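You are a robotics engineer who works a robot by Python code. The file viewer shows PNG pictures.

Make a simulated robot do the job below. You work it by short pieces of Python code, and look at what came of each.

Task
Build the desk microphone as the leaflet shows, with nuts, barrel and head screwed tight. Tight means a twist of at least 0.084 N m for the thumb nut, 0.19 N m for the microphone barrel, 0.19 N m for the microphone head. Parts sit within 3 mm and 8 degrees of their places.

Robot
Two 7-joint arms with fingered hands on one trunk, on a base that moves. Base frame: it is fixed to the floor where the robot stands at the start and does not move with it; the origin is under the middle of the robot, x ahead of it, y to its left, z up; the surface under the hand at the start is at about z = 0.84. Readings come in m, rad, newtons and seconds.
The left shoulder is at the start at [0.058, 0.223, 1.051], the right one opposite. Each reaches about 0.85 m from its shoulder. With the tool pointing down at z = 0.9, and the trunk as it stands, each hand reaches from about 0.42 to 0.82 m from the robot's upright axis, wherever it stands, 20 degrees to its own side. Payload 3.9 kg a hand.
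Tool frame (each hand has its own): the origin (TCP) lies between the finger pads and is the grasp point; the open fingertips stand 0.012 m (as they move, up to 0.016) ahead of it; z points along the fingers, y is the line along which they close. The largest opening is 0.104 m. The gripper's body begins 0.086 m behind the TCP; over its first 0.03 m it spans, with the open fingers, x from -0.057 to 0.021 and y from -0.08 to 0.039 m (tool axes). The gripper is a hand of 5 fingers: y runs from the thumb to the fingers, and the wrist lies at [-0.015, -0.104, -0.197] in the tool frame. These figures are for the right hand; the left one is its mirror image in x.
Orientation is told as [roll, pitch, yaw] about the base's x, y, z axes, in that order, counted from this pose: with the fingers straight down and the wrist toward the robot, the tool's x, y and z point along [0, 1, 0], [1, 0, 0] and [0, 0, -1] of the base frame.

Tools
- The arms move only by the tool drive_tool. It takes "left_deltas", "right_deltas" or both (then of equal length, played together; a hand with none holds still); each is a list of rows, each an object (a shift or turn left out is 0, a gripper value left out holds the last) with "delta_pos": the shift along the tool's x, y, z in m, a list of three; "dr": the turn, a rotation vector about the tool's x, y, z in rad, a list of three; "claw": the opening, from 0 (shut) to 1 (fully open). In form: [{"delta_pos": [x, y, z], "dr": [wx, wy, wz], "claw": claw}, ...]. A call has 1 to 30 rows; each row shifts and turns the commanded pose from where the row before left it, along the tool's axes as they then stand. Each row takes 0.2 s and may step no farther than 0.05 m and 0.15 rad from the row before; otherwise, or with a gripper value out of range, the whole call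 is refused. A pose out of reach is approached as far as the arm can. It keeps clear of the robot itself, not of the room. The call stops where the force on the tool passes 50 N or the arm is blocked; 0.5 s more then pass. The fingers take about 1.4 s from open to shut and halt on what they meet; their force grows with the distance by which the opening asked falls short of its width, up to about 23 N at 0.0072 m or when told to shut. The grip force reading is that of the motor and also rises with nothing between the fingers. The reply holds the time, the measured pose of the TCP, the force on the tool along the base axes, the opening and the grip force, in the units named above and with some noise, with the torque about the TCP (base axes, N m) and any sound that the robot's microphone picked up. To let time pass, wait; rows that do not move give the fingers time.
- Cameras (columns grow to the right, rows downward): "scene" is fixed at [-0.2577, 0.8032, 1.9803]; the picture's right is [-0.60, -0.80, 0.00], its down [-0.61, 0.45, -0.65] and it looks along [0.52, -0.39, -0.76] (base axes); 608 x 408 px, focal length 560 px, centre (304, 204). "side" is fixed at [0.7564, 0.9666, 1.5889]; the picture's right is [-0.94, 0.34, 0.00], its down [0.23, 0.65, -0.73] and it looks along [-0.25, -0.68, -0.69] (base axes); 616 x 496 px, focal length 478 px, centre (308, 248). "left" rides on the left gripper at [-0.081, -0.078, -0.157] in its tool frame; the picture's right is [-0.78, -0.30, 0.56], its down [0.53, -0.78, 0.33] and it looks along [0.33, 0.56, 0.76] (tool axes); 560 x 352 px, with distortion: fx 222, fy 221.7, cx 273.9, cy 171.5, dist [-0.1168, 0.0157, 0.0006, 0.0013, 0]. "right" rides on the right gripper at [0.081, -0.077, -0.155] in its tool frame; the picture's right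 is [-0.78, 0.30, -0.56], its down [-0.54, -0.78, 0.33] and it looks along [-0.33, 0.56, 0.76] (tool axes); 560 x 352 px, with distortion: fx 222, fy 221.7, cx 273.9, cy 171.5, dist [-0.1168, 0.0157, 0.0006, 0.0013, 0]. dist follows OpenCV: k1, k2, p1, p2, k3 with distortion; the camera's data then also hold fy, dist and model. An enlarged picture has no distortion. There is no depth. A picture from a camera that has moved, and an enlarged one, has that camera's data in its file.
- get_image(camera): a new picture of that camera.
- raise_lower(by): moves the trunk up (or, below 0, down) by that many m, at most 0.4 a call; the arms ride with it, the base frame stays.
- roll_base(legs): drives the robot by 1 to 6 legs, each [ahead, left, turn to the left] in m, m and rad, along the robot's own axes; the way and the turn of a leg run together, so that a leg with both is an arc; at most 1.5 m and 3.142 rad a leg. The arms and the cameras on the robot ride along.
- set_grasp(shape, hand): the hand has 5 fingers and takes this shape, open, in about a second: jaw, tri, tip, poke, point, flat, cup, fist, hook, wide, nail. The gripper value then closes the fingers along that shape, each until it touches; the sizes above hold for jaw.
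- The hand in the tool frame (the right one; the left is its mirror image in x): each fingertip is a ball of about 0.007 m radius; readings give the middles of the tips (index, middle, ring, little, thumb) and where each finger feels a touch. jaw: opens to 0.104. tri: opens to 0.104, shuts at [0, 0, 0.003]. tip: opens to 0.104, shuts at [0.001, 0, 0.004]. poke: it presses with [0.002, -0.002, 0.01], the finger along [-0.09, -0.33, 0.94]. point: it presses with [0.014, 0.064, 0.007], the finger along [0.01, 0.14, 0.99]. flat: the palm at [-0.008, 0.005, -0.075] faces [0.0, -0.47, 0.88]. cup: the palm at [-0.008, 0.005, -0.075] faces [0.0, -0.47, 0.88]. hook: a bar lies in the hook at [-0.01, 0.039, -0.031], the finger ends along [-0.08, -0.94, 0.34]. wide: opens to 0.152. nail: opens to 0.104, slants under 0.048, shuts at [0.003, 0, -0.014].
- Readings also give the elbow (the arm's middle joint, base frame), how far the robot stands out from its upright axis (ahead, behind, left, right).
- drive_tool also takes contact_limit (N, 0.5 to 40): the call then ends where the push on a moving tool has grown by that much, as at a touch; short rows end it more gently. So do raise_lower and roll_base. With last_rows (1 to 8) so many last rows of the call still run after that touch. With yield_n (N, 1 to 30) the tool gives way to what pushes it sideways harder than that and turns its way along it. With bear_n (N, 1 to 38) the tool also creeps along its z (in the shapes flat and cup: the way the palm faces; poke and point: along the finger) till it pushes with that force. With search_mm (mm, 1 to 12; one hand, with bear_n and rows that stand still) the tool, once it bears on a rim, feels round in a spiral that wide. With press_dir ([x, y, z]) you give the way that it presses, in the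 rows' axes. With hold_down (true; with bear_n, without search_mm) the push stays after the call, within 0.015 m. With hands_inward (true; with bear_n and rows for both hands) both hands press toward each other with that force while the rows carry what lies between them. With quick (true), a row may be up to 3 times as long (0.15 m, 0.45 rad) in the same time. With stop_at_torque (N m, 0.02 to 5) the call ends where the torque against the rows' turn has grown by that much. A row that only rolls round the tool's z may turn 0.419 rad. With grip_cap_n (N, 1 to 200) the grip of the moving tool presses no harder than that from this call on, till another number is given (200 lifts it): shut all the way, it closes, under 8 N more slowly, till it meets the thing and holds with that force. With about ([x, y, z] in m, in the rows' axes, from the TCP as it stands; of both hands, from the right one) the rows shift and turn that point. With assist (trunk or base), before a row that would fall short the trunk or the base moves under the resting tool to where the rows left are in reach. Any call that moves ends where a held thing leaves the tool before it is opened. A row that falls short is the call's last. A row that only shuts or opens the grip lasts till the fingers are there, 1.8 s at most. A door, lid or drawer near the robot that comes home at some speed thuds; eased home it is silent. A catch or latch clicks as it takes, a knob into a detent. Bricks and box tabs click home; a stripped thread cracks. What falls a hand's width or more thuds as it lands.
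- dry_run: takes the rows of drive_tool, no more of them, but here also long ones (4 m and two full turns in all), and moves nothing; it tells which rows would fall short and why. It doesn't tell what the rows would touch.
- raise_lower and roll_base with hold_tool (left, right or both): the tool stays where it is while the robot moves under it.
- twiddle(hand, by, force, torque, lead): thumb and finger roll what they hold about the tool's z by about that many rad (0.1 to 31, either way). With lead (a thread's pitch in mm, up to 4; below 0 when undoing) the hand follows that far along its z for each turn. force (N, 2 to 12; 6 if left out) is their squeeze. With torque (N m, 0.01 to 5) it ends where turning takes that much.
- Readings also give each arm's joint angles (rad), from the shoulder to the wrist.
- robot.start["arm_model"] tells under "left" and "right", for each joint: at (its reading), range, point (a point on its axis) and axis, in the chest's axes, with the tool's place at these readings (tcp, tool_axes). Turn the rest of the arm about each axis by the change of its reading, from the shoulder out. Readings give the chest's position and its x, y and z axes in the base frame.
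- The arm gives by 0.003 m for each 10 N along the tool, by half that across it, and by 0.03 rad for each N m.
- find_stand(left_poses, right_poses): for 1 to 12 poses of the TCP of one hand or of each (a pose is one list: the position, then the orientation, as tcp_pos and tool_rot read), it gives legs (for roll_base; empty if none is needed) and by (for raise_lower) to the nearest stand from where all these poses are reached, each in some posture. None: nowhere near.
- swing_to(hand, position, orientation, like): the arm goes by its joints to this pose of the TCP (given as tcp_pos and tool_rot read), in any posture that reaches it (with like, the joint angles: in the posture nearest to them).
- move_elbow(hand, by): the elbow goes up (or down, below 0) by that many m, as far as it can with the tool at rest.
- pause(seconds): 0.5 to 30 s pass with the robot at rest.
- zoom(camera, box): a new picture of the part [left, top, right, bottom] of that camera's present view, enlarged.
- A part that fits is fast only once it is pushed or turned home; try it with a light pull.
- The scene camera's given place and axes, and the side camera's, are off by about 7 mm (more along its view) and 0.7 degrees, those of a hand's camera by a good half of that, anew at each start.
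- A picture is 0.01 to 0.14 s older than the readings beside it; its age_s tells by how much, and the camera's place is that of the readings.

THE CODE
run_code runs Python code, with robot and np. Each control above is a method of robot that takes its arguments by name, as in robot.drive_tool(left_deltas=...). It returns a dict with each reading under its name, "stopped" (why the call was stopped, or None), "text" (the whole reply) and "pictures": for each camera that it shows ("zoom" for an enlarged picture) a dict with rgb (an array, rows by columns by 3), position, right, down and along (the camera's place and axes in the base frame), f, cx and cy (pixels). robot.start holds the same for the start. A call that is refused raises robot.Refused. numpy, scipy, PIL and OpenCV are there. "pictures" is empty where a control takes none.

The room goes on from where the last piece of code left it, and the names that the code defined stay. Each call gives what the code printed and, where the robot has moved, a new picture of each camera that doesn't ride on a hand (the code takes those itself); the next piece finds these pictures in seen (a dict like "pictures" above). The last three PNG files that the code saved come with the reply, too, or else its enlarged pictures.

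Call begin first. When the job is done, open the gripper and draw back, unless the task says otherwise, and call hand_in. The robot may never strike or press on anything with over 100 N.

Request:
begin()

```text
The code runs in /workdir/runs/start0.
time: 0.0
left_tcp_pos: [0.3534, 0.3368, 1.0888]
left_tool_rot: [-0.002, 0.001, 0.0]
left_contact_force: [0.7, -0.1, 0.7]
left_ft_torque: [0.0, -0.03, 0.0]
left_grip_width: 0.1036
left_finger_force: 0.1
left_shape: jaw
left_fingertips: [[-0.0056, 0.0578, 0.0028], [0.0113, 0.0597, 0.0039], [0.0273, 0.0601, 0.0], [0.0428, 0.0573, -0.0184], [0.0007, -0.0589, 0.0018]]
left_joint angles: [0.482, 1.89, 0.435, 2.176, 1.868, -1.47, 0.71]
left_elbow: [0.0407, 0.5296, 1.1607]
right_tcp_pos: [0.3698, 0.0016, 1.1759]
right_tool_rot: [0.001, 0.002, 0.0]
right_contact_force: [0.0, 0.0, -0.3]
right_ft_torque: [0.01, -0.04, 0.03]
right_grip_width: 0.1037
right_finger_force: 0.1
right_shape: jaw
right_fingertips: [[0.0057, 0.058, 0.0036], [-0.0101, 0.0583, 0.0037], [-0.0277, 0.0589, -0.0002], [-0.043, 0.0564, -0.0191], [0.0, -0.0582, 0.0024]]
right_joint angles: [2.477, 0.293, -1.255, 1.745, -1.415, 1.888, -1.649]
right_elbow: [0.2906, -0.3012, 1.2715]
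trunk travel left (down, up): [-0.175, 0.216]
robot x, y, heading: [-0.0023, -0.001, -0.003]
stands out: [0.445, 0.424, 0.611, 0.362]
chest position: [0.0191, 0.0012, 1.0579]
chest axes: [[0.986, -0.0003, -0.167], [0.0, 1.0, -0.0016], [0.167, 0.0016, 0.986]]
at 0 s; pictures: scene, side
```

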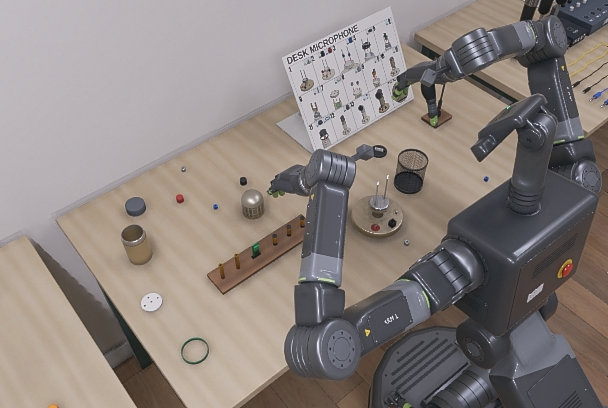

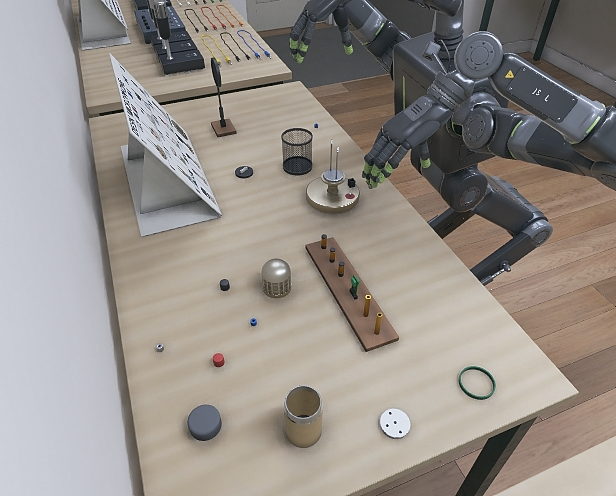

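```python
from PIL import Image
import os, json
def save(p, name, scale=1):
    im = Image.fromarray(np.asarray(p['rgb'] if isinstance(p, dict) else p).astype(np.uint8))
    if scale!=1: im = im.resize((int(im.width*scale), int(im.height*scale)), Image.LANCZOS)
    im.save(name)
r = robot.zoom(camera='scene', box=[275,0,420,160])
print(r['text'])
print({k:v for k,v in r['pictures']['zoom'].items() if k!='rgb'}, r['pictures']['zoom']['rgb'].shape)
save(r['pictures']['zoom'],'z1.png')
for c in ['left','right']:
    r = robot.get_image(camera=c)
    print(r['text'])
    save(r['pictures'][c], c+'.png',2)
print(robot.start.keys())
print(robot.start['arm_model'])
```

```text
2.55 times; it has an f, cx and cy of its own
{'position': array([-0.2577,  0.8032,  1.9803]), 'right': array([-0.5998, -0.8001,  0.    ]), 'down': array([-0.6066,  0.4548, -0.6521]), 'along': array([ 0.5217, -0.3911, -0.7582]), 'f': 1429.2, 'cx': 193.1, 'cy': 520.2, 'age_s': 0.079} (408, 608, 3)
taken
taken
dict_keys(['stopped', 'text', 'time', 'left_tcp_pos', 'left_tool_rot', 'left_contact_force', 'left_ft_torque', 'left_grip_width', 'left_finger_force', 'left_shape', 'left_fingertips', 'left_joint angles', 'left_elbow', 'right_tcp_pos', 'right_tool_rot', 'right_contact_force', 'right_ft_torque', 'right_grip_width', 'right_finger_force', 'right_shape', 'right_fingertips', 'right_joint angles', 'right_elbow', 'trunk travel left (down, up)', 'robot x, y, heading', 'stands out', 'chest position', 'chest axes', 'pictures', 'arm_model'])
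{'left': {'at': [0.48101, 1.89054, 0.43494, 2.1759, 1.86733, -1.46957, 0.71087], 'range': [[-1.15192, 2.96706], [-0.40143, 2.56563], [-2.56563, 2.56563], [0.03491, 2.51327], [-2.86234, 2.86234], [-2.00713, 2.00713], [-3.00197, 3.00197]], 'point': [[0.0393, 0.1518, 0.0008], [0.0393, 0.2213, 0.0009], [0.025, 0.3146, 0.0284], [0.0039, 0.5295, 0.1082], [0.0658, 0.4807, 0.1678], [0.1875, 0.3472, 0.266], [0.2275, 0.3473, 0.2282]], 'axis': [[0.0003, -1.0, -0.0016], [0.8863, -0.0005, 0.4631], [0.1458, -0.9488, -0.2801], [0.772, 0.2862, -0.5675], [-0.5917, 0.6495, -0.4775], [-0.4474, -0.7573, -0.4757], [-0.7269, -0.0019, 0.6868]], 'slides': [False, False, False, False, False, False, False], 'tcp': [0.3235, 0.3326, 0.0889], 'tool_axes': [[-0.0008, 1.0, 0.0019], [0.9859, 0.0005, 0.1672], [0.1672, 0.002, -0.9859]]}, 'right': {'at': [2.47749, 0.29287, -1.25524, 1.74568, -1.41511, 1.8888, -1.64916], 'range': [[-1.15192, 2.96706], [-0.40143, 2.56563], [-2.56563, 2.56563], [0.03491, 2.51327], [-2.86234, 2.86234], [-2.00713, 2.00713], [-3.00197, 3.00197]], 'point': [[0.0394, -0.1552, 0.0003], [0.0394, -0.2248, 0.0002], [0.0974, -0.2532, 0.0743], [0.2312, -0.3015, 0.2553], [0.2254, -0.2125, 0.2978], [0.1889, -0.018, 0.3537], [0.2289, -0.0178, 0.3159]], 'axis': [[0.0003, -1.0, -0.0016], [0.7878, 0.0012, -0.616], [0.5898, -0.2898, 0.7538], [-0.804, -0.2982, 0.5145], [-0.1771, 0.946, 0.2715], [-0.6854, 0.0794, -0.7238], [0.7263, 0.0028, -0.6874]], 'slides': [False, False, False, False, False, False, False], 'tcp': [0.3247, -0.0023, 0.1766], 'tool_axes': [[-0.0012, 1.0, 0.0027], [0.9861, 0.0008, 0.1663], [0.1663, 0.0029, -0.9861]]}}
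at 0 s; pictures: z1.png, left.png, right.png
```

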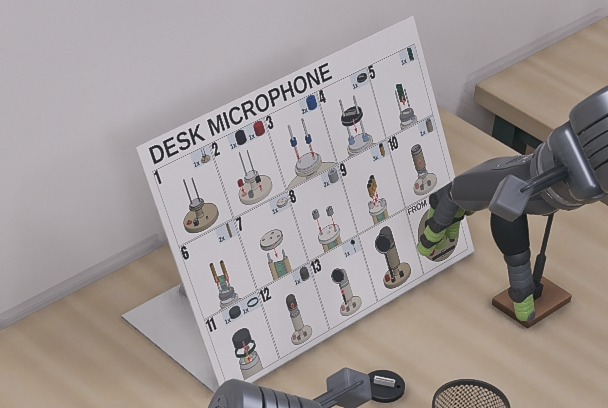

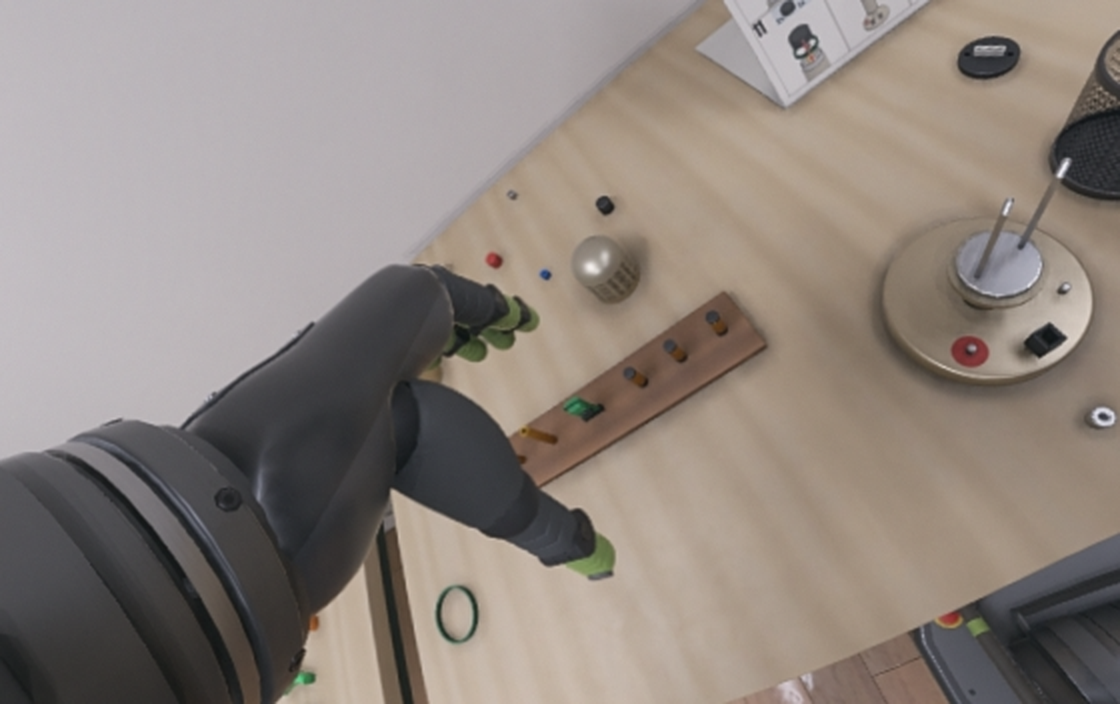

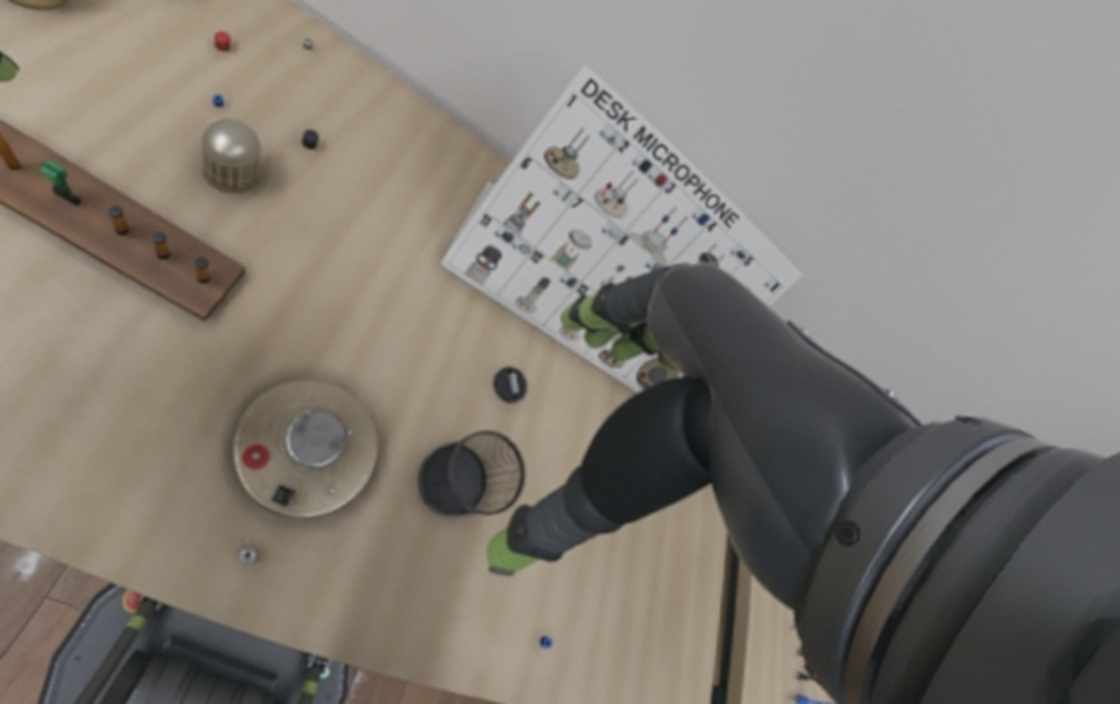

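```python
for i,b in enumerate([[280,30,365,100],[335,10,420,80],[290,85,375,155]]):
    r = robot.zoom(camera='scene', box=b)
    print(r['text'])
    save(r['pictures']['zoom'],f'z{i}.png',2)
```

```text
5.83 times; it has an f, cx and cy of its own
5.83 times; it has an f, cx and cy of its own
5.83 times; it has an f, cx and cy of its own
at 0 s; pictures: z0.png, z1.png, z2.png
```

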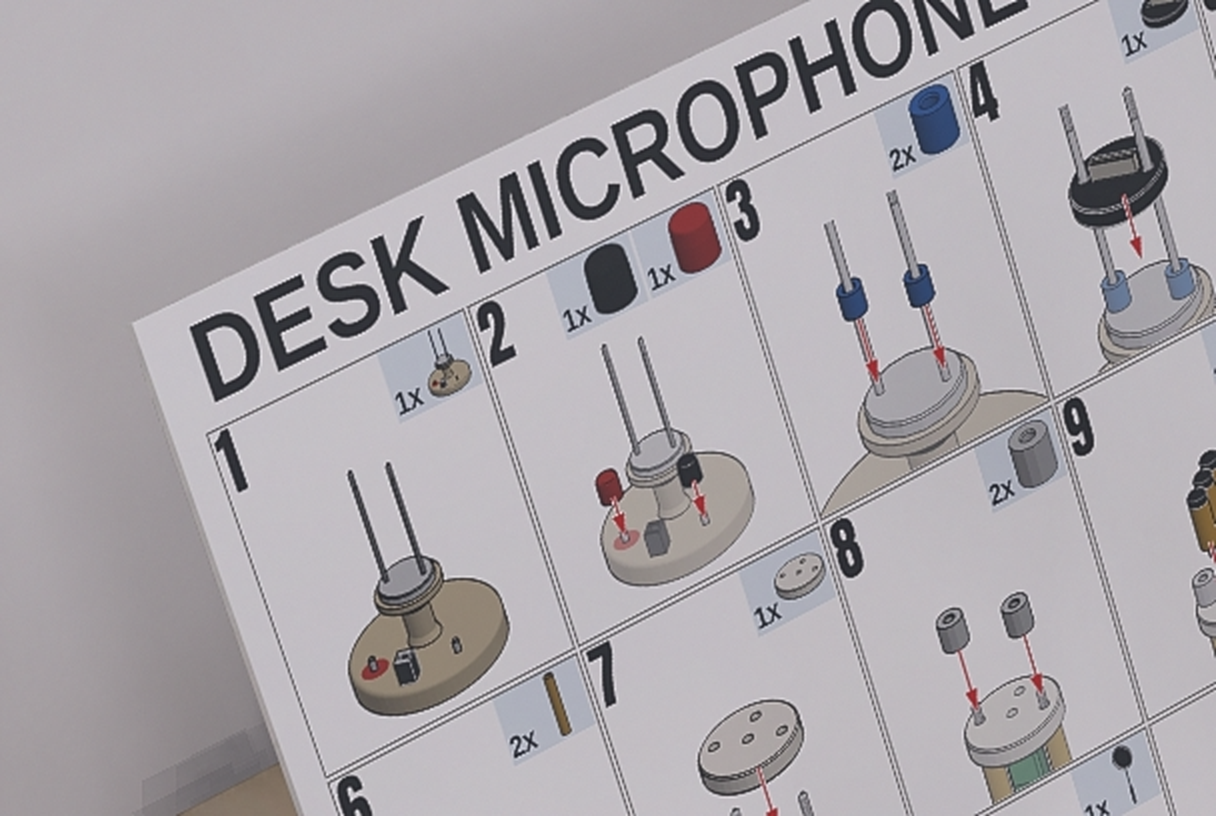

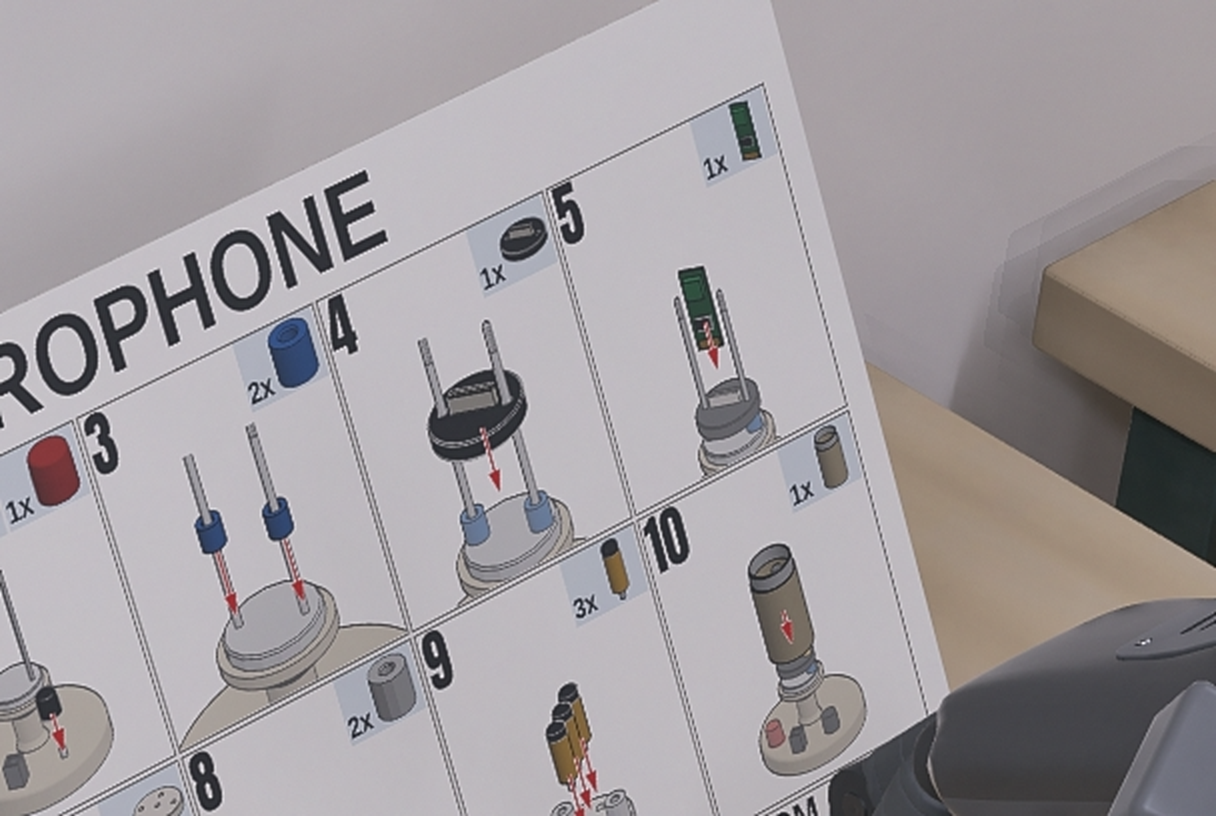

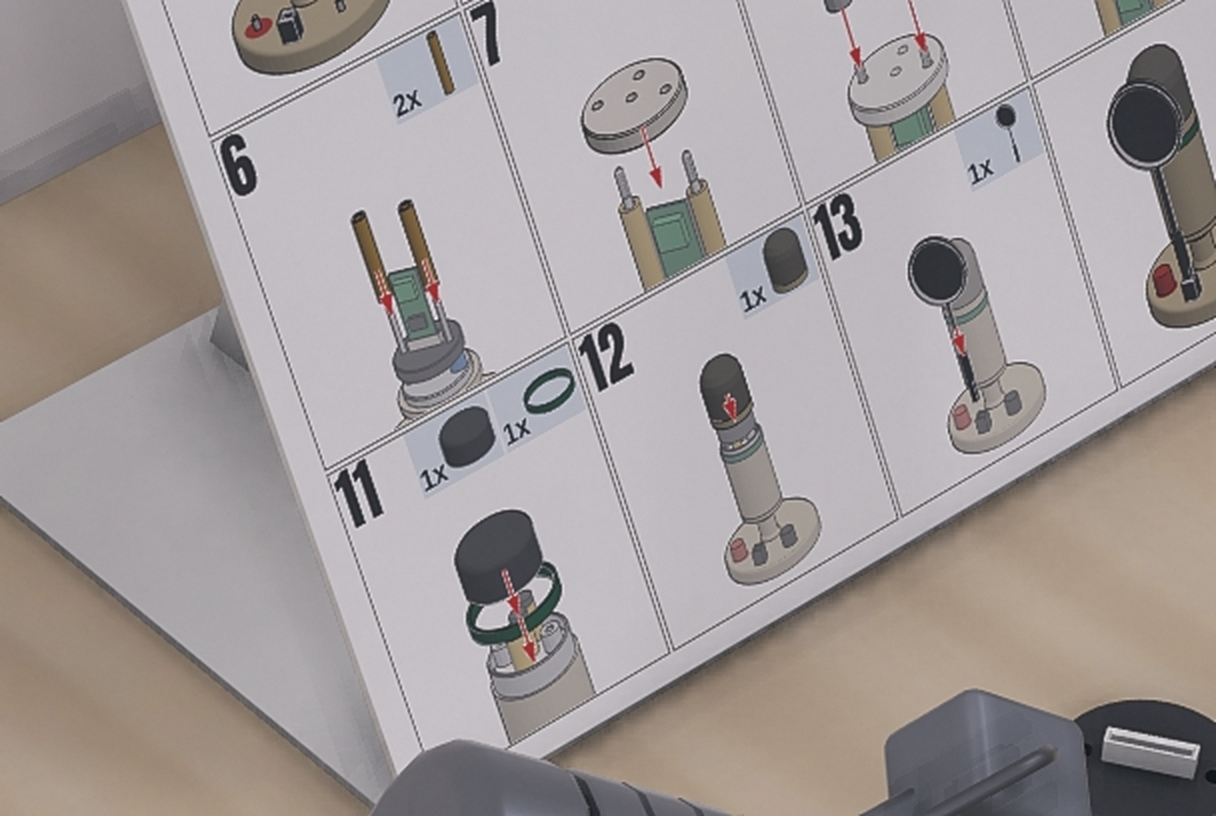

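```python
for i,(c,b) in enumerate([('scene',[340,55,425,125]),('side',[280,110,400,220]),('side',[290,220,420,360])]):
    r = robot.zoom(camera=c, box=b)
    print(r['text'])
    save(r['pictures']['zoom'],f'z{i}.png',2)
```

```text
5.83 times; it has an f, cx and cy of its own
4.51 times; it has an f, cx and cy of its own
3.54 times; it has an f, cx and cy of its own
at 0 s; pictures: z0.png, z1.png, z2.png
```

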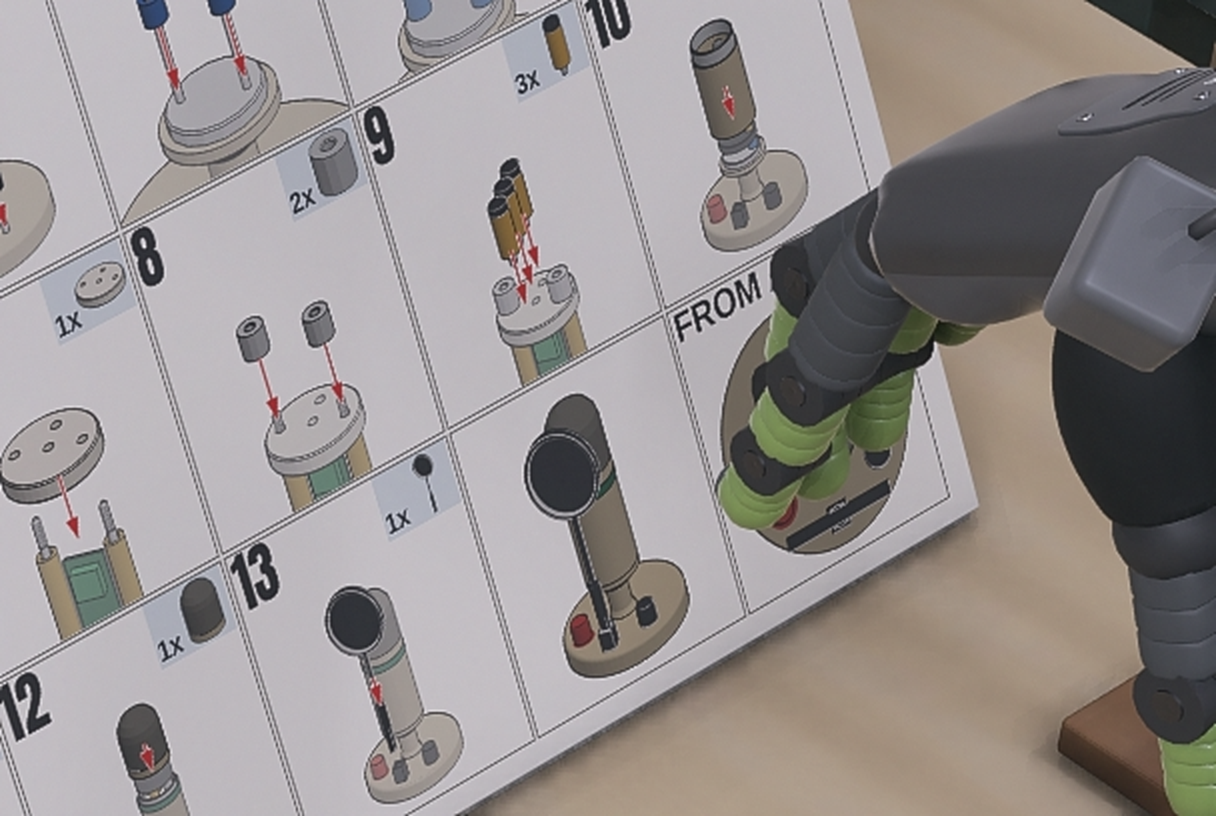

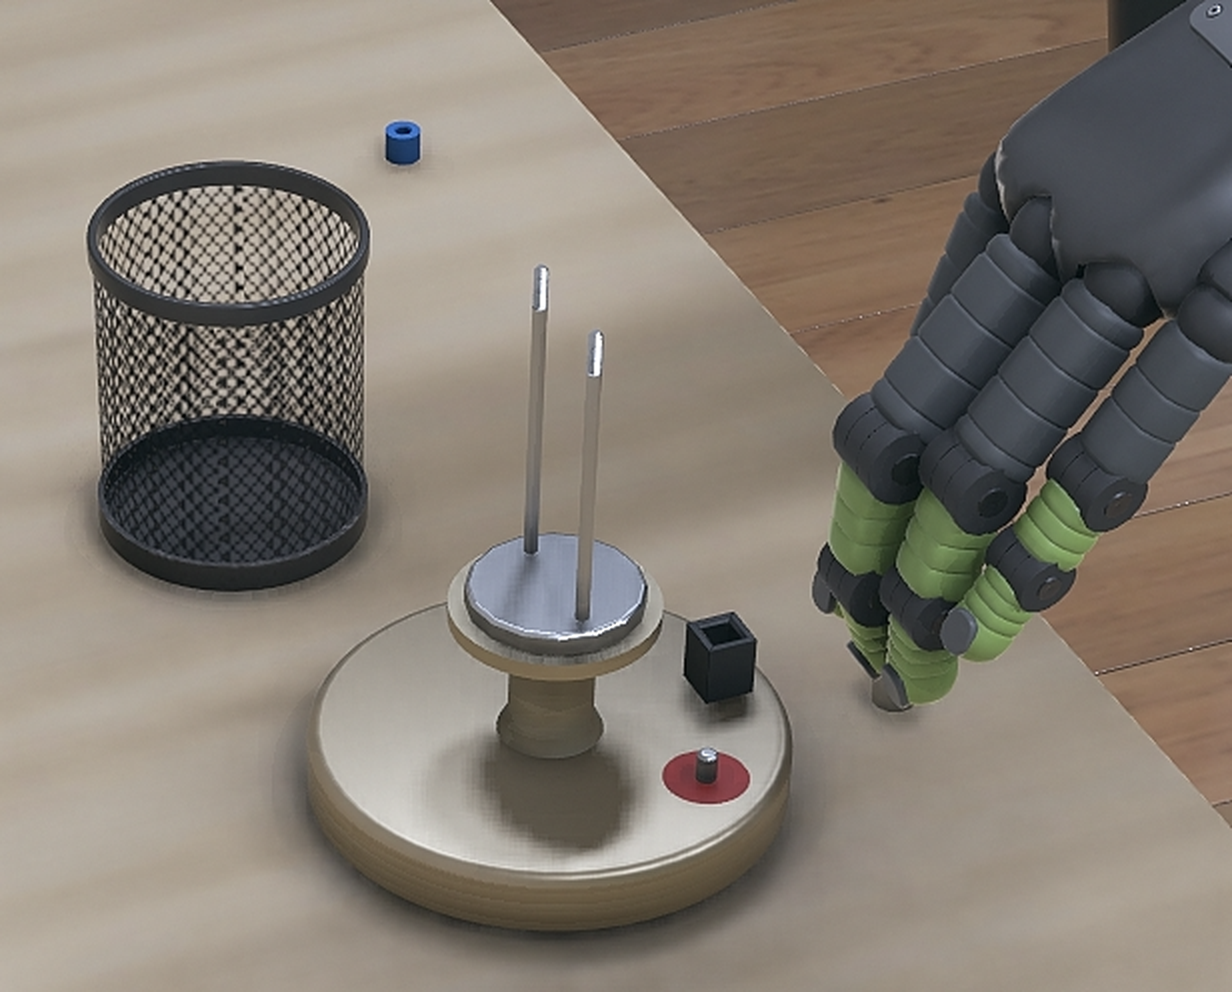

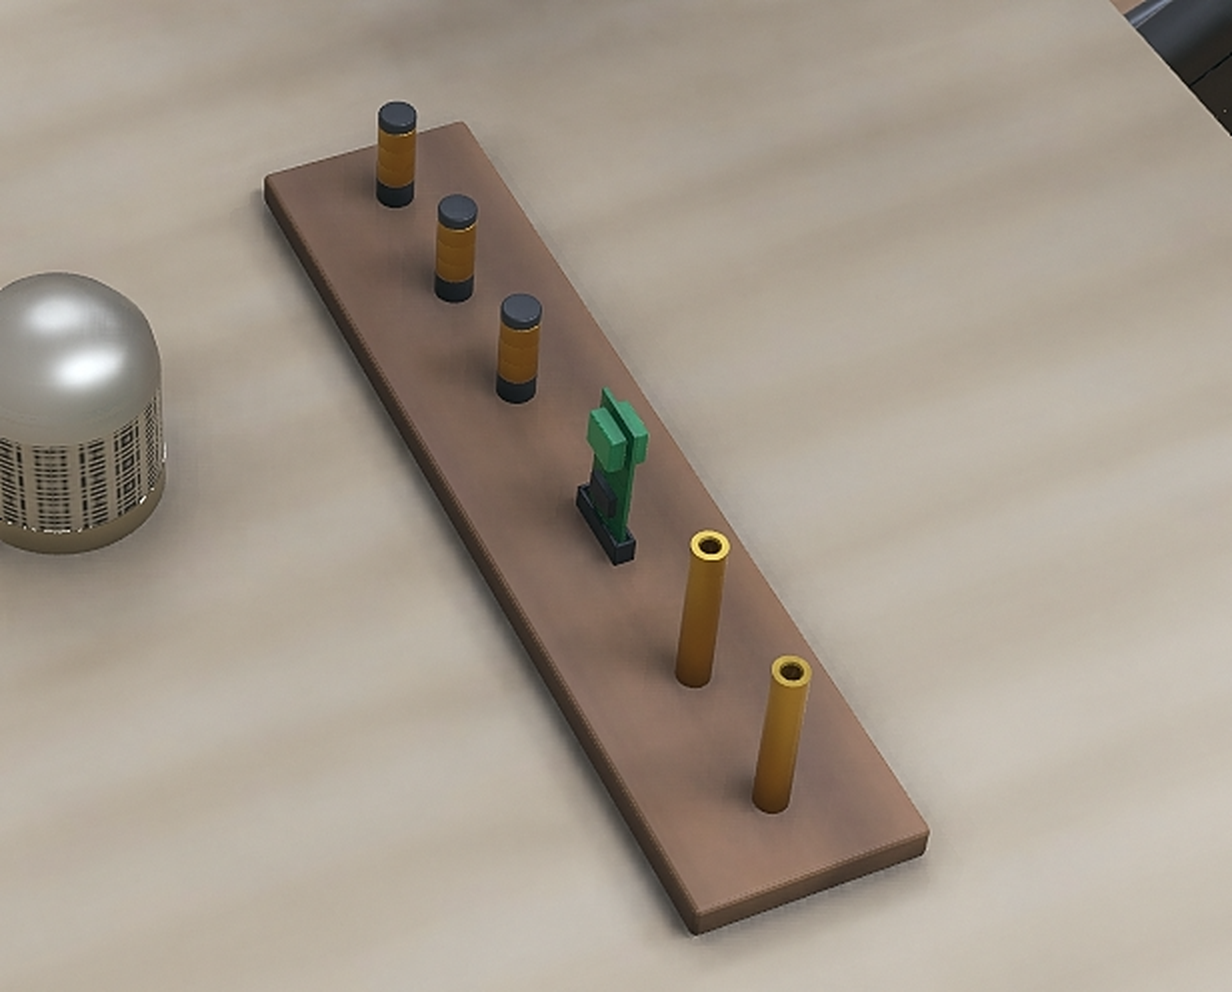

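```python
for i,(c,b) in enumerate([('side',[140,250,300,380]),('side',[170,350,510,470]),('side',[170,45,310,190])]):
    r = robot.zoom(camera=c, box=b)
    print(r['text'])
    save(r['pictures']['zoom'],f'z{i}.png',2)
```

```text
3.82 times; it has an f, cx and cy of its own
1.81 times; it has an f, cx and cy of its own
3.42 times; it has an f, cx and cy of its own
at 0 s; pictures: z0.png, z1.png, z2.png
```

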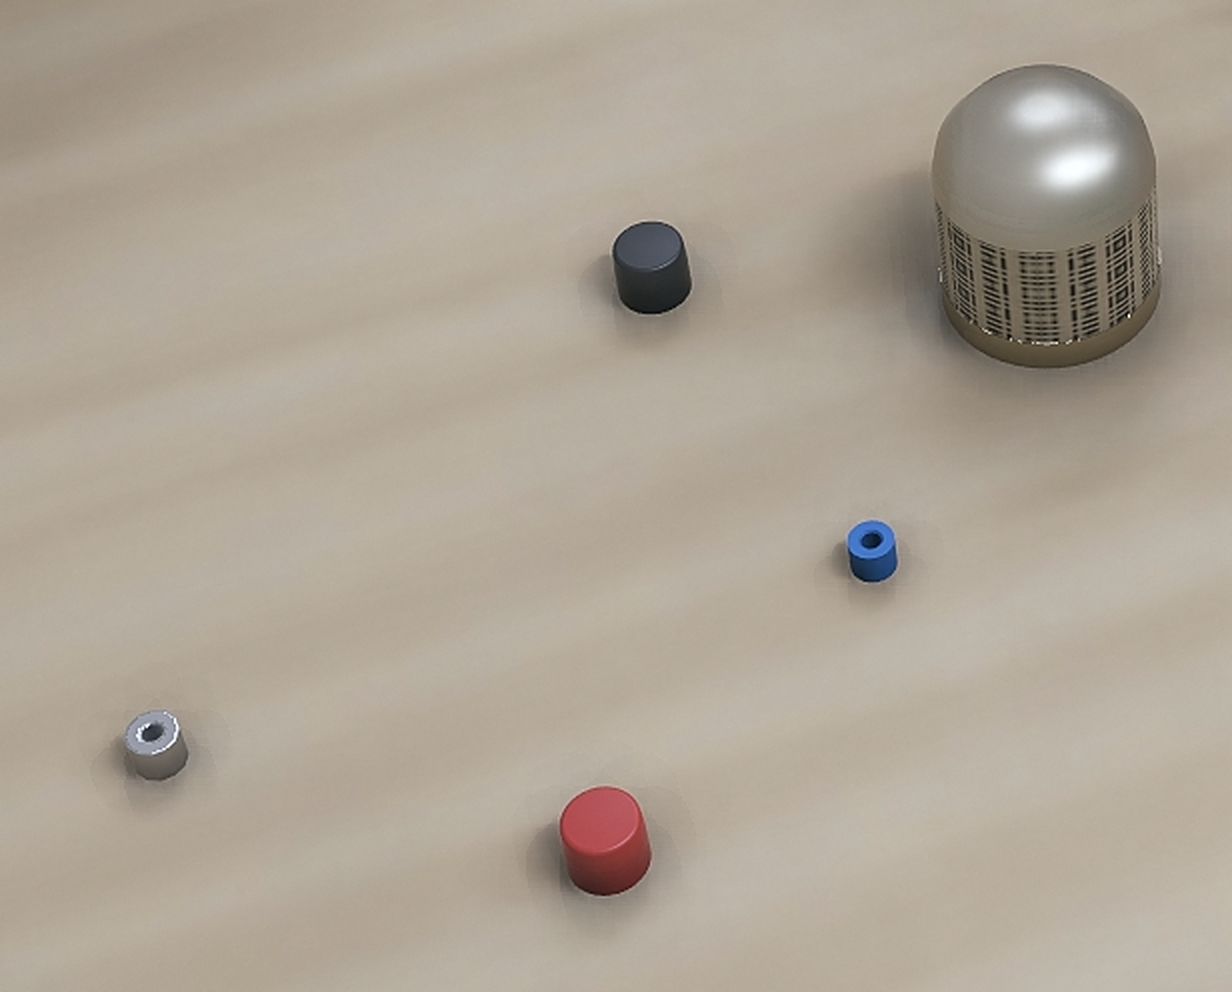

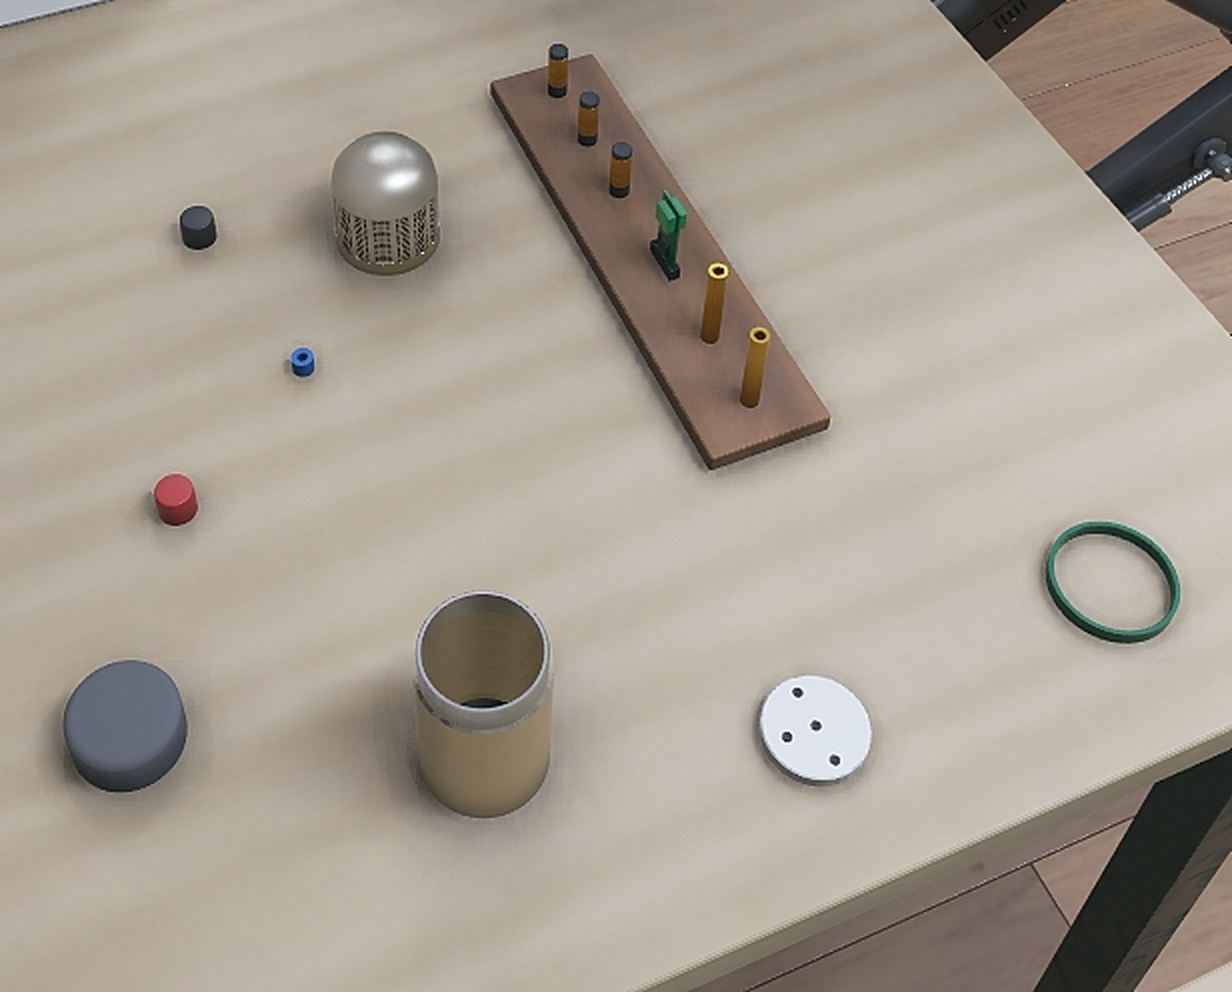

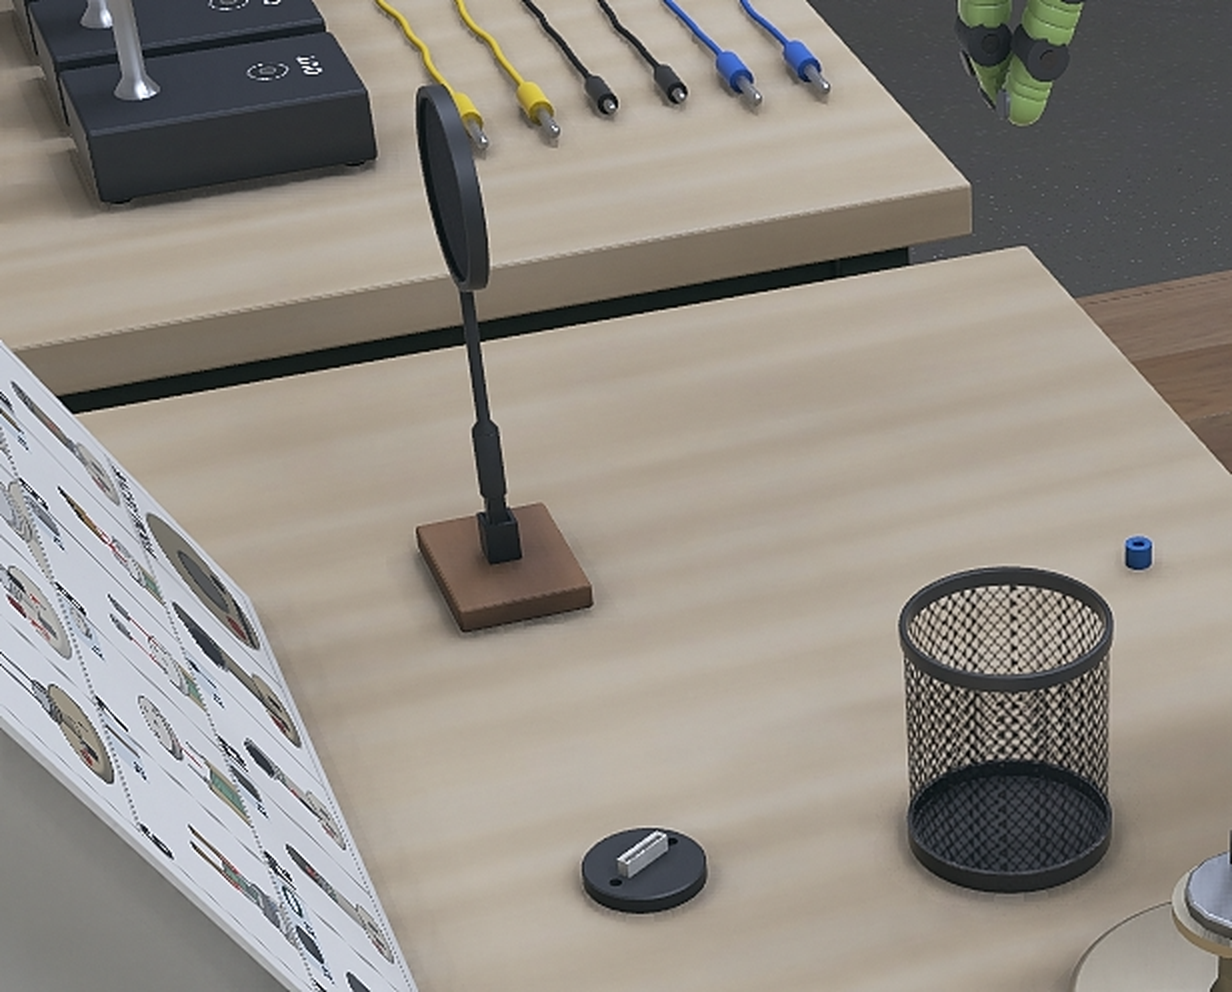

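```python
lib = r'''
import numpy as np, time, cv2, pickle
from PIL import Image, ImageDraw
from scipy.spatial.transform import Rotation as Rot
from scipy.optimize import least_squares
from scipy import ndimage as ndi
np.set_printoptions(precision=4, suppress=True, linewidth=160)
R0 = np.array([[0,1,0],[1,0,0],[0,0,-1.]]).T
A = lambda *a: np.array(a,float)
def rpy2R(rpy): return Rot.from_euler('xyz', rpy).as_matrix() @ R0
def R2rpy(R): return Rot.from_matrix(R @ R0.T).as_euler('xyz')
def rv(v): return Rot.from_rotvec(v).as_matrix()
def unit(v): v=np.asarray(v,float); return v/np.linalg.norm(v)
def camR(p):
    M = np.array([p['right'],p['down'],p['along']],float).T
    U,_,Vt = np.linalg.svd(M); return U@Vt
def ray0(p,u,v):
    x=(u-p['cx'])/p['f']; y=(v-p['cy'])/p.get('fy',p['f'])
    if p.get('dist') is not None:
        K=np.eye(3); x,y = cv2.undistortPoints(np.array([[[x,y]]],float),K,np.array(p['dist'],float))[0,0]
    return np.array(p['position'],float), unit(camR(p)@A(x,y,1))
def onz0(p,u,v,z):
    o,d=ray0(p,u,v); return o+d*(z-o[2])/d[2]
def tri_rays(rays):
    M=np.zeros((3,3)); b=np.zeros(3)
    for o,d in rays:
        P=np.eye(3)-np.outer(d,d); M+=P; b+=P@o
    X=np.linalg.solve(M,b)
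    return X, np.array([np.linalg.norm(np.cross(X-o,d)) for o,d in rays])
'''
open('lib0.py','w').write(lib); exec(lib)
S=robot.start['pictures']
print({k:v for k,v in S['side'].items() if k!='rgb'})
pts={'red':((218,360),(180,198)),'black':((225,285),(243,181)),'blue1':((254,322),(215,207)),'nut1':((159,348),(183,169)),'blue2':((316,126),(486,179)),
'plate':((395,423),(151,302)),'ring':((477,383),(195,350)),'foam':((204,420),(135,205)),'barreltop':((303,402),(132,233)),'headtop':((276,264),(252,194)),'rodL':((338,146),(378,181)),'rodR':((332,140),(388,175)),'redpin':((350,194),(375,226)),'cuptop':((297,136),(412,158)),
'tube2':((379,315),(221,266)),'tube1':((368,297),(237,254)),'coil3':((342,264),(275,233))}
for k,(a,b) in pts.items():
    X,e=tri_rays([ray0(S['side'],*a),ray0(S['scene'],*b)]); print(k,X,e)
for k,a in {'disc':(244,171),'pop':(223,127),'leafL':(221,215),'tabl_corner':(578,396)}.items(): print(k,onz0(S['side'],*a,0.84))
print('nut2',onz0(S['scene'],407,243,0.845))
for i in range(6):
    r=robot.get_image(camera='right'); p=r['pictures']['right']; print(r.keys() if i==0 else '', p['position'],p['along'],p['age_s'])
print({k:v for k,v in p.items() if k!='rgb'})
```

```text
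{'position': array([0.7564, 0.9666, 1.5889]), 'right': array([-0.9399,  0.3414,  0.    ]), 'down': array([ 0.2348,  0.6466, -0.7258]), 'along': array([-0.2478, -0.6822, -0.6879]), 'f': 478.1, 'cx': 308.0, 'cy': 248.0, 'age_s': 0.083}
red [0.7399 0.467  0.8544] [0.0086 0.0086]
black [0.6884 0.2997 0.8589] [0.009 0.009]
blue1 [0.6571 0.4076 0.854 ] [0.0092 0.0092]
nut1 [0.8346 0.4061 0.853 ] [0.0102 0.0102]
blue2 [ 0.2902 -0.2344  0.8634] [0.0076 0.0076]
plate [0.4969 0.676  0.8489] [0.0067 0.0067]
ring [0.3298 0.6565 0.8483] [0.0041 0.0041]
foam [0.7846 0.5745 0.8599] [0.0096 0.0096]
barreltop [0.6391 0.6348 0.9329] [0.0075 0.0075]
headtop [0.5875 0.3319 0.9164] [0.0083 0.0083]
rodL [0.369  0.1106 1.0093] [0.0075 0.0075]
rodR [0.3704 0.0772 1.0069] [0.0069 0.0069]
redpin [0.3393 0.1296 0.8808] [0.0073 0.0073]
cuptop [ 0.4119 -0.053   0.9543] [0.0067 0.0067]
tube2 [0.4494 0.5084 0.9071] [0.0077 0.0077]
tube1 [0.4521 0.4639 0.9114] [0.0057 0.0057]
coil3 [0.458  0.3533 0.8972] [0.0038 0.0038]
disc [ 0.5468 -0.1246  0.84  ]
pop [ 0.5483 -0.3798  0.84  ]
leafL [0.6472 0.0402 0.84  ]
tabl_corner [0.1771 0.7292 0.84  ]
nut2 [0.2641 0.0876 0.845 ]
dict_keys(['stopped', 'text', 'taken', 'pictures']) [0.2922 0.0824 1.3324] [ 0.5562 -0.3331 -0.7614] 0.036
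 [0.2922 0.0824 1.3324] [ 0.5562 -0.3331 -0.7614] 0.036
 [0.2922 0.0824 1.3324] [ 0.5562 -0.3331 -0.7614] 0.036
 [0.2922 0.0824 1.3324] [ 0.5562 -0.3331 -0.7614] 0.036
 [0.2922 0.0824 1.3324] [ 0.5562 -0.3331 -0.7614] 0.036
 [0.2922 0.0824 1.3324] [ 0.5562 -0.3331 -0.7614] 0.036
{'position': array([0.2922, 0.0824, 1.3324]), 'right': array([ 0.2966, -0.7763,  0.5562]), 'down': array([-0.7763, -0.5352, -0.333 ]), 'along': array([ 0.5562, -0.3331, -0.7614]), 'f': 222.0, 'cx': 273.9, 'cy': 171.5, 'fy': 221.7, 'dist': array([-0.1168,  0.0157,  0.0006,  0.0013,  0.    ]), 'model': 'radial', 'age_s': 0.036}
at 0 s; pictures: none, as the robot has not moved
```

```python
lib = r'''
AM = robot.start['arm_model']
ST = dict(robot.start)
def upd(r):
    global ST
    if 'left_tcp_pos' in r: ST = {k:v for k,v in r.items() if k!='pictures'}
    return r
def pose(h, r=None):
    r = r or ST
    return np.array(r[h+'_tcp_pos'],float), rpy2R(r[h+'_tool_rot'])
def chest(r=None):
    r = r or ST
    return np.array(r['chest position'],float), np.array(r['chest axes'],float).T
def fk(h,q,full=False):
    m=AM[h]; R=np.eye(3); t=np.zeros(3); pts=[]; axs=[]
    for i in range(7):
        p=np.array(m['point'][i]); a=unit(m['axis'][i])
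        pts.append(R@p+t); axs.append(R@a)
        Ri=rv(a*(q[i]-m['at'][i])); ti=p-Ri@p
        t=R@ti+t; R=R@Ri
    P=R@np.array(m['tcp'])+t; T=R@np.array(m['tool_axes']).T
    return (P,T,np.array(pts),np.array(axs)) if full else (P,T)
def ik(h,P,T,q0,ch=None,iters=60,margin=0.05):
    cp,cR = ch or chest()
    Pc=cR.T@(P-cp); Tc=cR.T@T
    rg=np.array(AM[h]['range']); lo=rg[:,0]+margin; hi=rg[:,1]-margin
    q=np.clip(np.array(q0,float),lo,hi)
    for it in range(iters):
        p,t,pts,axs=fk(h,q,True)
        e=np.r_[Pc-p,0.3*Rot.from_matrix(Tc@t.T).as_rotvec()]
        if np.linalg.norm(e)<2e-4: break
        J=np.vstack([np.cross(axs,p-pts).T,0.3*axs.T])
        free=np.ones(7,bool)
        for k in range(3):
            Jf=J*free
            dq=Jf.T@np.linalg.solve(Jf@Jf.T+1e-4*np.eye(6),e)
            bad=((q<=lo+1e-6)&(dq<0))|((q>=hi-1e-6)&(dq>0))
            if not bad.any(): break
            free&=~bad
        dq*=min(1,0.4/max(1e-9,np.abs(dq).max()))
        q=np.clip(q+dq,lo,hi)
    return q,np.linalg.norm(e), cR@pts[3]+cp
def down(yaw_deg,roll=0,pitch=0): return rpy2R(np.radians([roll,pitch,yaw_deg]))
'''
open('lib1.py','w').write(lib); exec(lib)
for h in ['left','right']:
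    P,T=fk(h,ST[h+'_joint angles']); cp,cR=chest(); print(cR@P+cp, ST[h+'_tcp_pos'], R2rpy(cR@T))
L=[]
for i in range(8):
    r=upd(robot.pause(seconds=0.5)); L.append(np.r_[r['left_tcp_pos'],r['left_tool_rot'],r['right_tcp_pos'],r['right_tool_rot'],r['robot x, y, heading'],r['left_contact_force']])
print(np.array(L)); print(r['text']); print(r.keys())
```

```text
[0.3527 0.3338 1.0911] [0.3534, 0.3368, 1.0888] [ 0.0003 -0.0005 -0.0006]
[ 0.3689 -0.0007  1.1779] [0.3698, 0.0016, 1.1759] [0.0027 0.0014 0.0008]
[[ 0.3533  0.3372  1.0888 -0.002   0.001   0.      0.3698  0.002   1.1762 -0.001   0.002   0.     -0.0023 -0.001  -0.003   0.3    -0.7     0.8   ]
 [ 0.3533  0.3371  1.0887 -0.002   0.001   0.      0.3698  0.002   1.1762 -0.001   0.002   0.     -0.0023 -0.001  -0.003  -0.1    -0.7    -0.7   ]
 [ 0.3533  0.3371  1.0887 -0.002   0.001   0.      0.3698  0.002   1.1762 -0.001   0.002   0.     -0.0023 -0.001  -0.003   0.      0.5     0.6   ]
 [ 0.3533  0.3371  1.0887 -0.002   0.001   0.      0.3698  0.002   1.1762 -0.001   0.002   0.     -0.0023 -0.001  -0.003   0.3    -0.6    -0.1   ]
 [ 0.3533  0.3371  1.0887 -0.002   0.001   0.      0.3698  0.002   1.1762 -0.001   0.002   0.     -0.0023 -0.001  -0.003   0.3     0.1     1.2   ]
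 [ 0.3533  0.3371  1.0887 -0.002   0.001   0.      0.3698  0.002   1.1762 -0.001   0.002   0.     -0.0023 -0.001  -0.003  -0.3     0.5     0.3   ]
 [ 0.3533  0.3371  1.0887 -0.002   0.001   0.      0.3698  0.002   1.1762 -0.001   0.002   0.     -0.0023 -0.001  -0.003   0.7    -0.4     0.8   ]
 [ 0.3533  0.3371  1.0887 -0.002   0.001   0.      0.3698  0.002   1.1762 -0.001   0.002   0.     -0.0023 -0.001  -0.003  -0.2     0.5    -0.1   ]]
time: 4.1
left_tcp_pos: [0.3533, 0.3371, 1.0887]
left_tool_rot: [-0.002, 0.001, 0.0]
left_contact_force: [-0.2, 0.5, -0.1]
left_mean force: [-0.16, 0.17, -0.06]
left_ft_torque: [0.01, 0.0, 0.01]
left_grip_width: 0.1036
left_finger_force: 0.0
left_shape: jaw
left_fingertips: [[-0.0056, 0.0578, 0.0028], [0.0113, 0.0597, 0.0039], [0.0273, 0.0601, 0.0], [0.0428, 0.0573, -0.0184], [0.0007, -0.0589, 0.0018]]
left_joint angles: [0.482, 1.888, 0.435, 2.175, 1.868, -1.471, 0.71]
left_elbow: [0.0425, 0.5311, 1.1615]
right_tcp_pos: [0.3698, 0.002, 1.1762]
right_tool_rot: [-0.001, 0.002, 0.0]
right_contact_force: [0.7, -0.4, -0.5]
right_mean force: [-0.23, -0.17, -0.03]
right_ft_torque: [0.02, 0.01, 0.03]
right_grip_width: 0.1037
right_finger_force: 0.1
right_shape: jaw
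right_fingertips: [[0.0057, 0.058, 0.0036], [-0.0101, 0.0583, 0.0037], [-0.0277, 0.0589, -0.0002], [-0.043, 0.0564, -0.0191], [0.0, -0.0582, 0.0024]]
right_joint angles: [2.478, 0.291, -1.255, 1.744, -1.415, 1.89, -1.649]
right_elbow: [0.2869, -0.2999, 1.2738]
trunk travel left (down, up): [-0.175, 0.216]
robot x, y, heading: [-0.0023, -0.001, -0.003]
stands out: [0.445, 0.424, 0.611, 0.361]
chest position: [0.0191, 0.0012, 1.0579]
chest axes: [[0.986, -0.0003, -0.167], [0.0, 1.0, -0.0016], [0.167, 0.0016, 0.986]]
dict_keys(['stopped', 'text', 'time', 'left_tcp_pos', 'left_tool_rot', 'left_contact_force', 'left_mean force', 'left_ft_torque', 'left_grip_width', 'left_finger_force', 'left_shape', 'left_fingertips', 'left_joint angles', 'left_elbow', 'right_tcp_pos', 'right_tool_rot', 'right_contact_force', 'right_mean force', 'right_ft_torque', 'right_grip_width', 'right_finger_force', 'right_shape', 'right_fingertips', 'right_joint angles', 'right_elbow', 'trunk travel left (down, up)', 'robot x, y, heading', 'stands out', 'chest position', 'chest axes', 'pictures'])
at 4 s; pictures: scene, side
```

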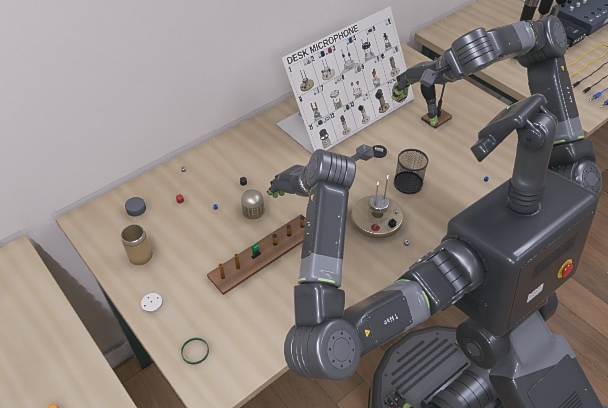

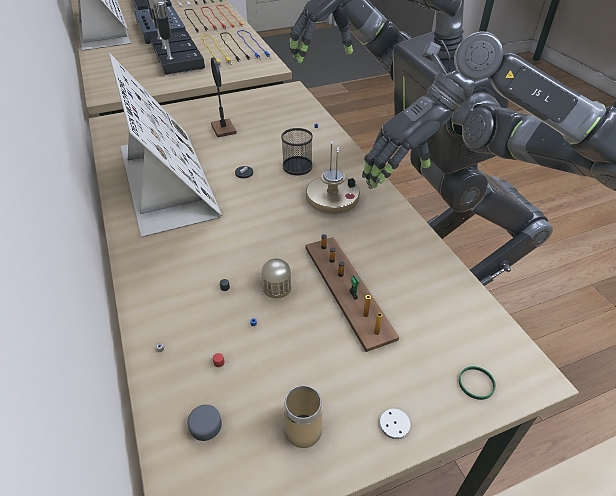

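```python
def yawrange(h,P,dx=0,dy=0,dz=0,step=15):
    cp,cR=chest(); ch=(cp+A(dx,dy,dz),cR)
    q0=np.array(robot.start[h+'_joint angles'])
    ok=[]
    rng=np.random.default_rng(0)
    qs=[q0]
    for y in range(-150,151,step):
        good=False
        for qq in qs[-1:]+[q0]+[q0+rng.normal(0,0.6,7) for _ in range(2)]:
            q,e,el=ik(h,P,down(y),qq,ch,iters=40)
            if e<1e-3 and el[2]>0.93: good=True; qs.append(q); break
        ok.append('#' if good else '.')
    return ''.join(ok[:10])+'|'+ok[10]+'|'+''.join(ok[11:])
t=time.time()
PT={'mic.87':A(.37,.094,.87),'mic1.0':A(.37,.094,1.0),'mic1.1':A(.37,.094,1.1)}
for dx,dz in [(0,0),(-0.15,0),(-0.15,0.1),(0,0.12)]:
    for k,P in PT.items():
        print(dx,dz,k,'L',yawrange('left',P,dx,0,dz),'R',yawrange('right',P,dx,0,dz))
print(time.time()-t)
```

```text
0 0 mic.87 L .#######..|.|#######... R ##########|#|#####..###
0 0 mic1.0 L ##########|#|########.. R #....#####|#|#####.####
0 0 mic1.1 L ##########|#|########.. R ......####|#|#####.####
-0.15 0 mic.87 L ##########|#|########.. R ......####|#|####..####
-0.15 0 mic1.0 L ##########|#|########.. R ......####|#|####..###.
-0.15 0 mic1.1 L .########.|#|######.... R .......###|#|###...##..
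-0.15 0.1 mic.87 L ##########|#|########.. R ......####|#|####..####
-0.15 0.1 mic1.0 L ##########|#|########.. R ......####|#|####..####
-0.15 0.1 mic1.1 L ##########|#|########.. R ......####|#|####..###.
0 0.12 mic.87 L #########.|#|####...... R ##########|#|#######..#
0 0.12 mic1.0 L ########..|.|#######... R ##########|#|#####.####
0 0.12 mic1.1 L ##########|#|########.. R #...######|#|#####.####
36.63600206375122
at 4 s; pictures: none, as the robot has not moved
```

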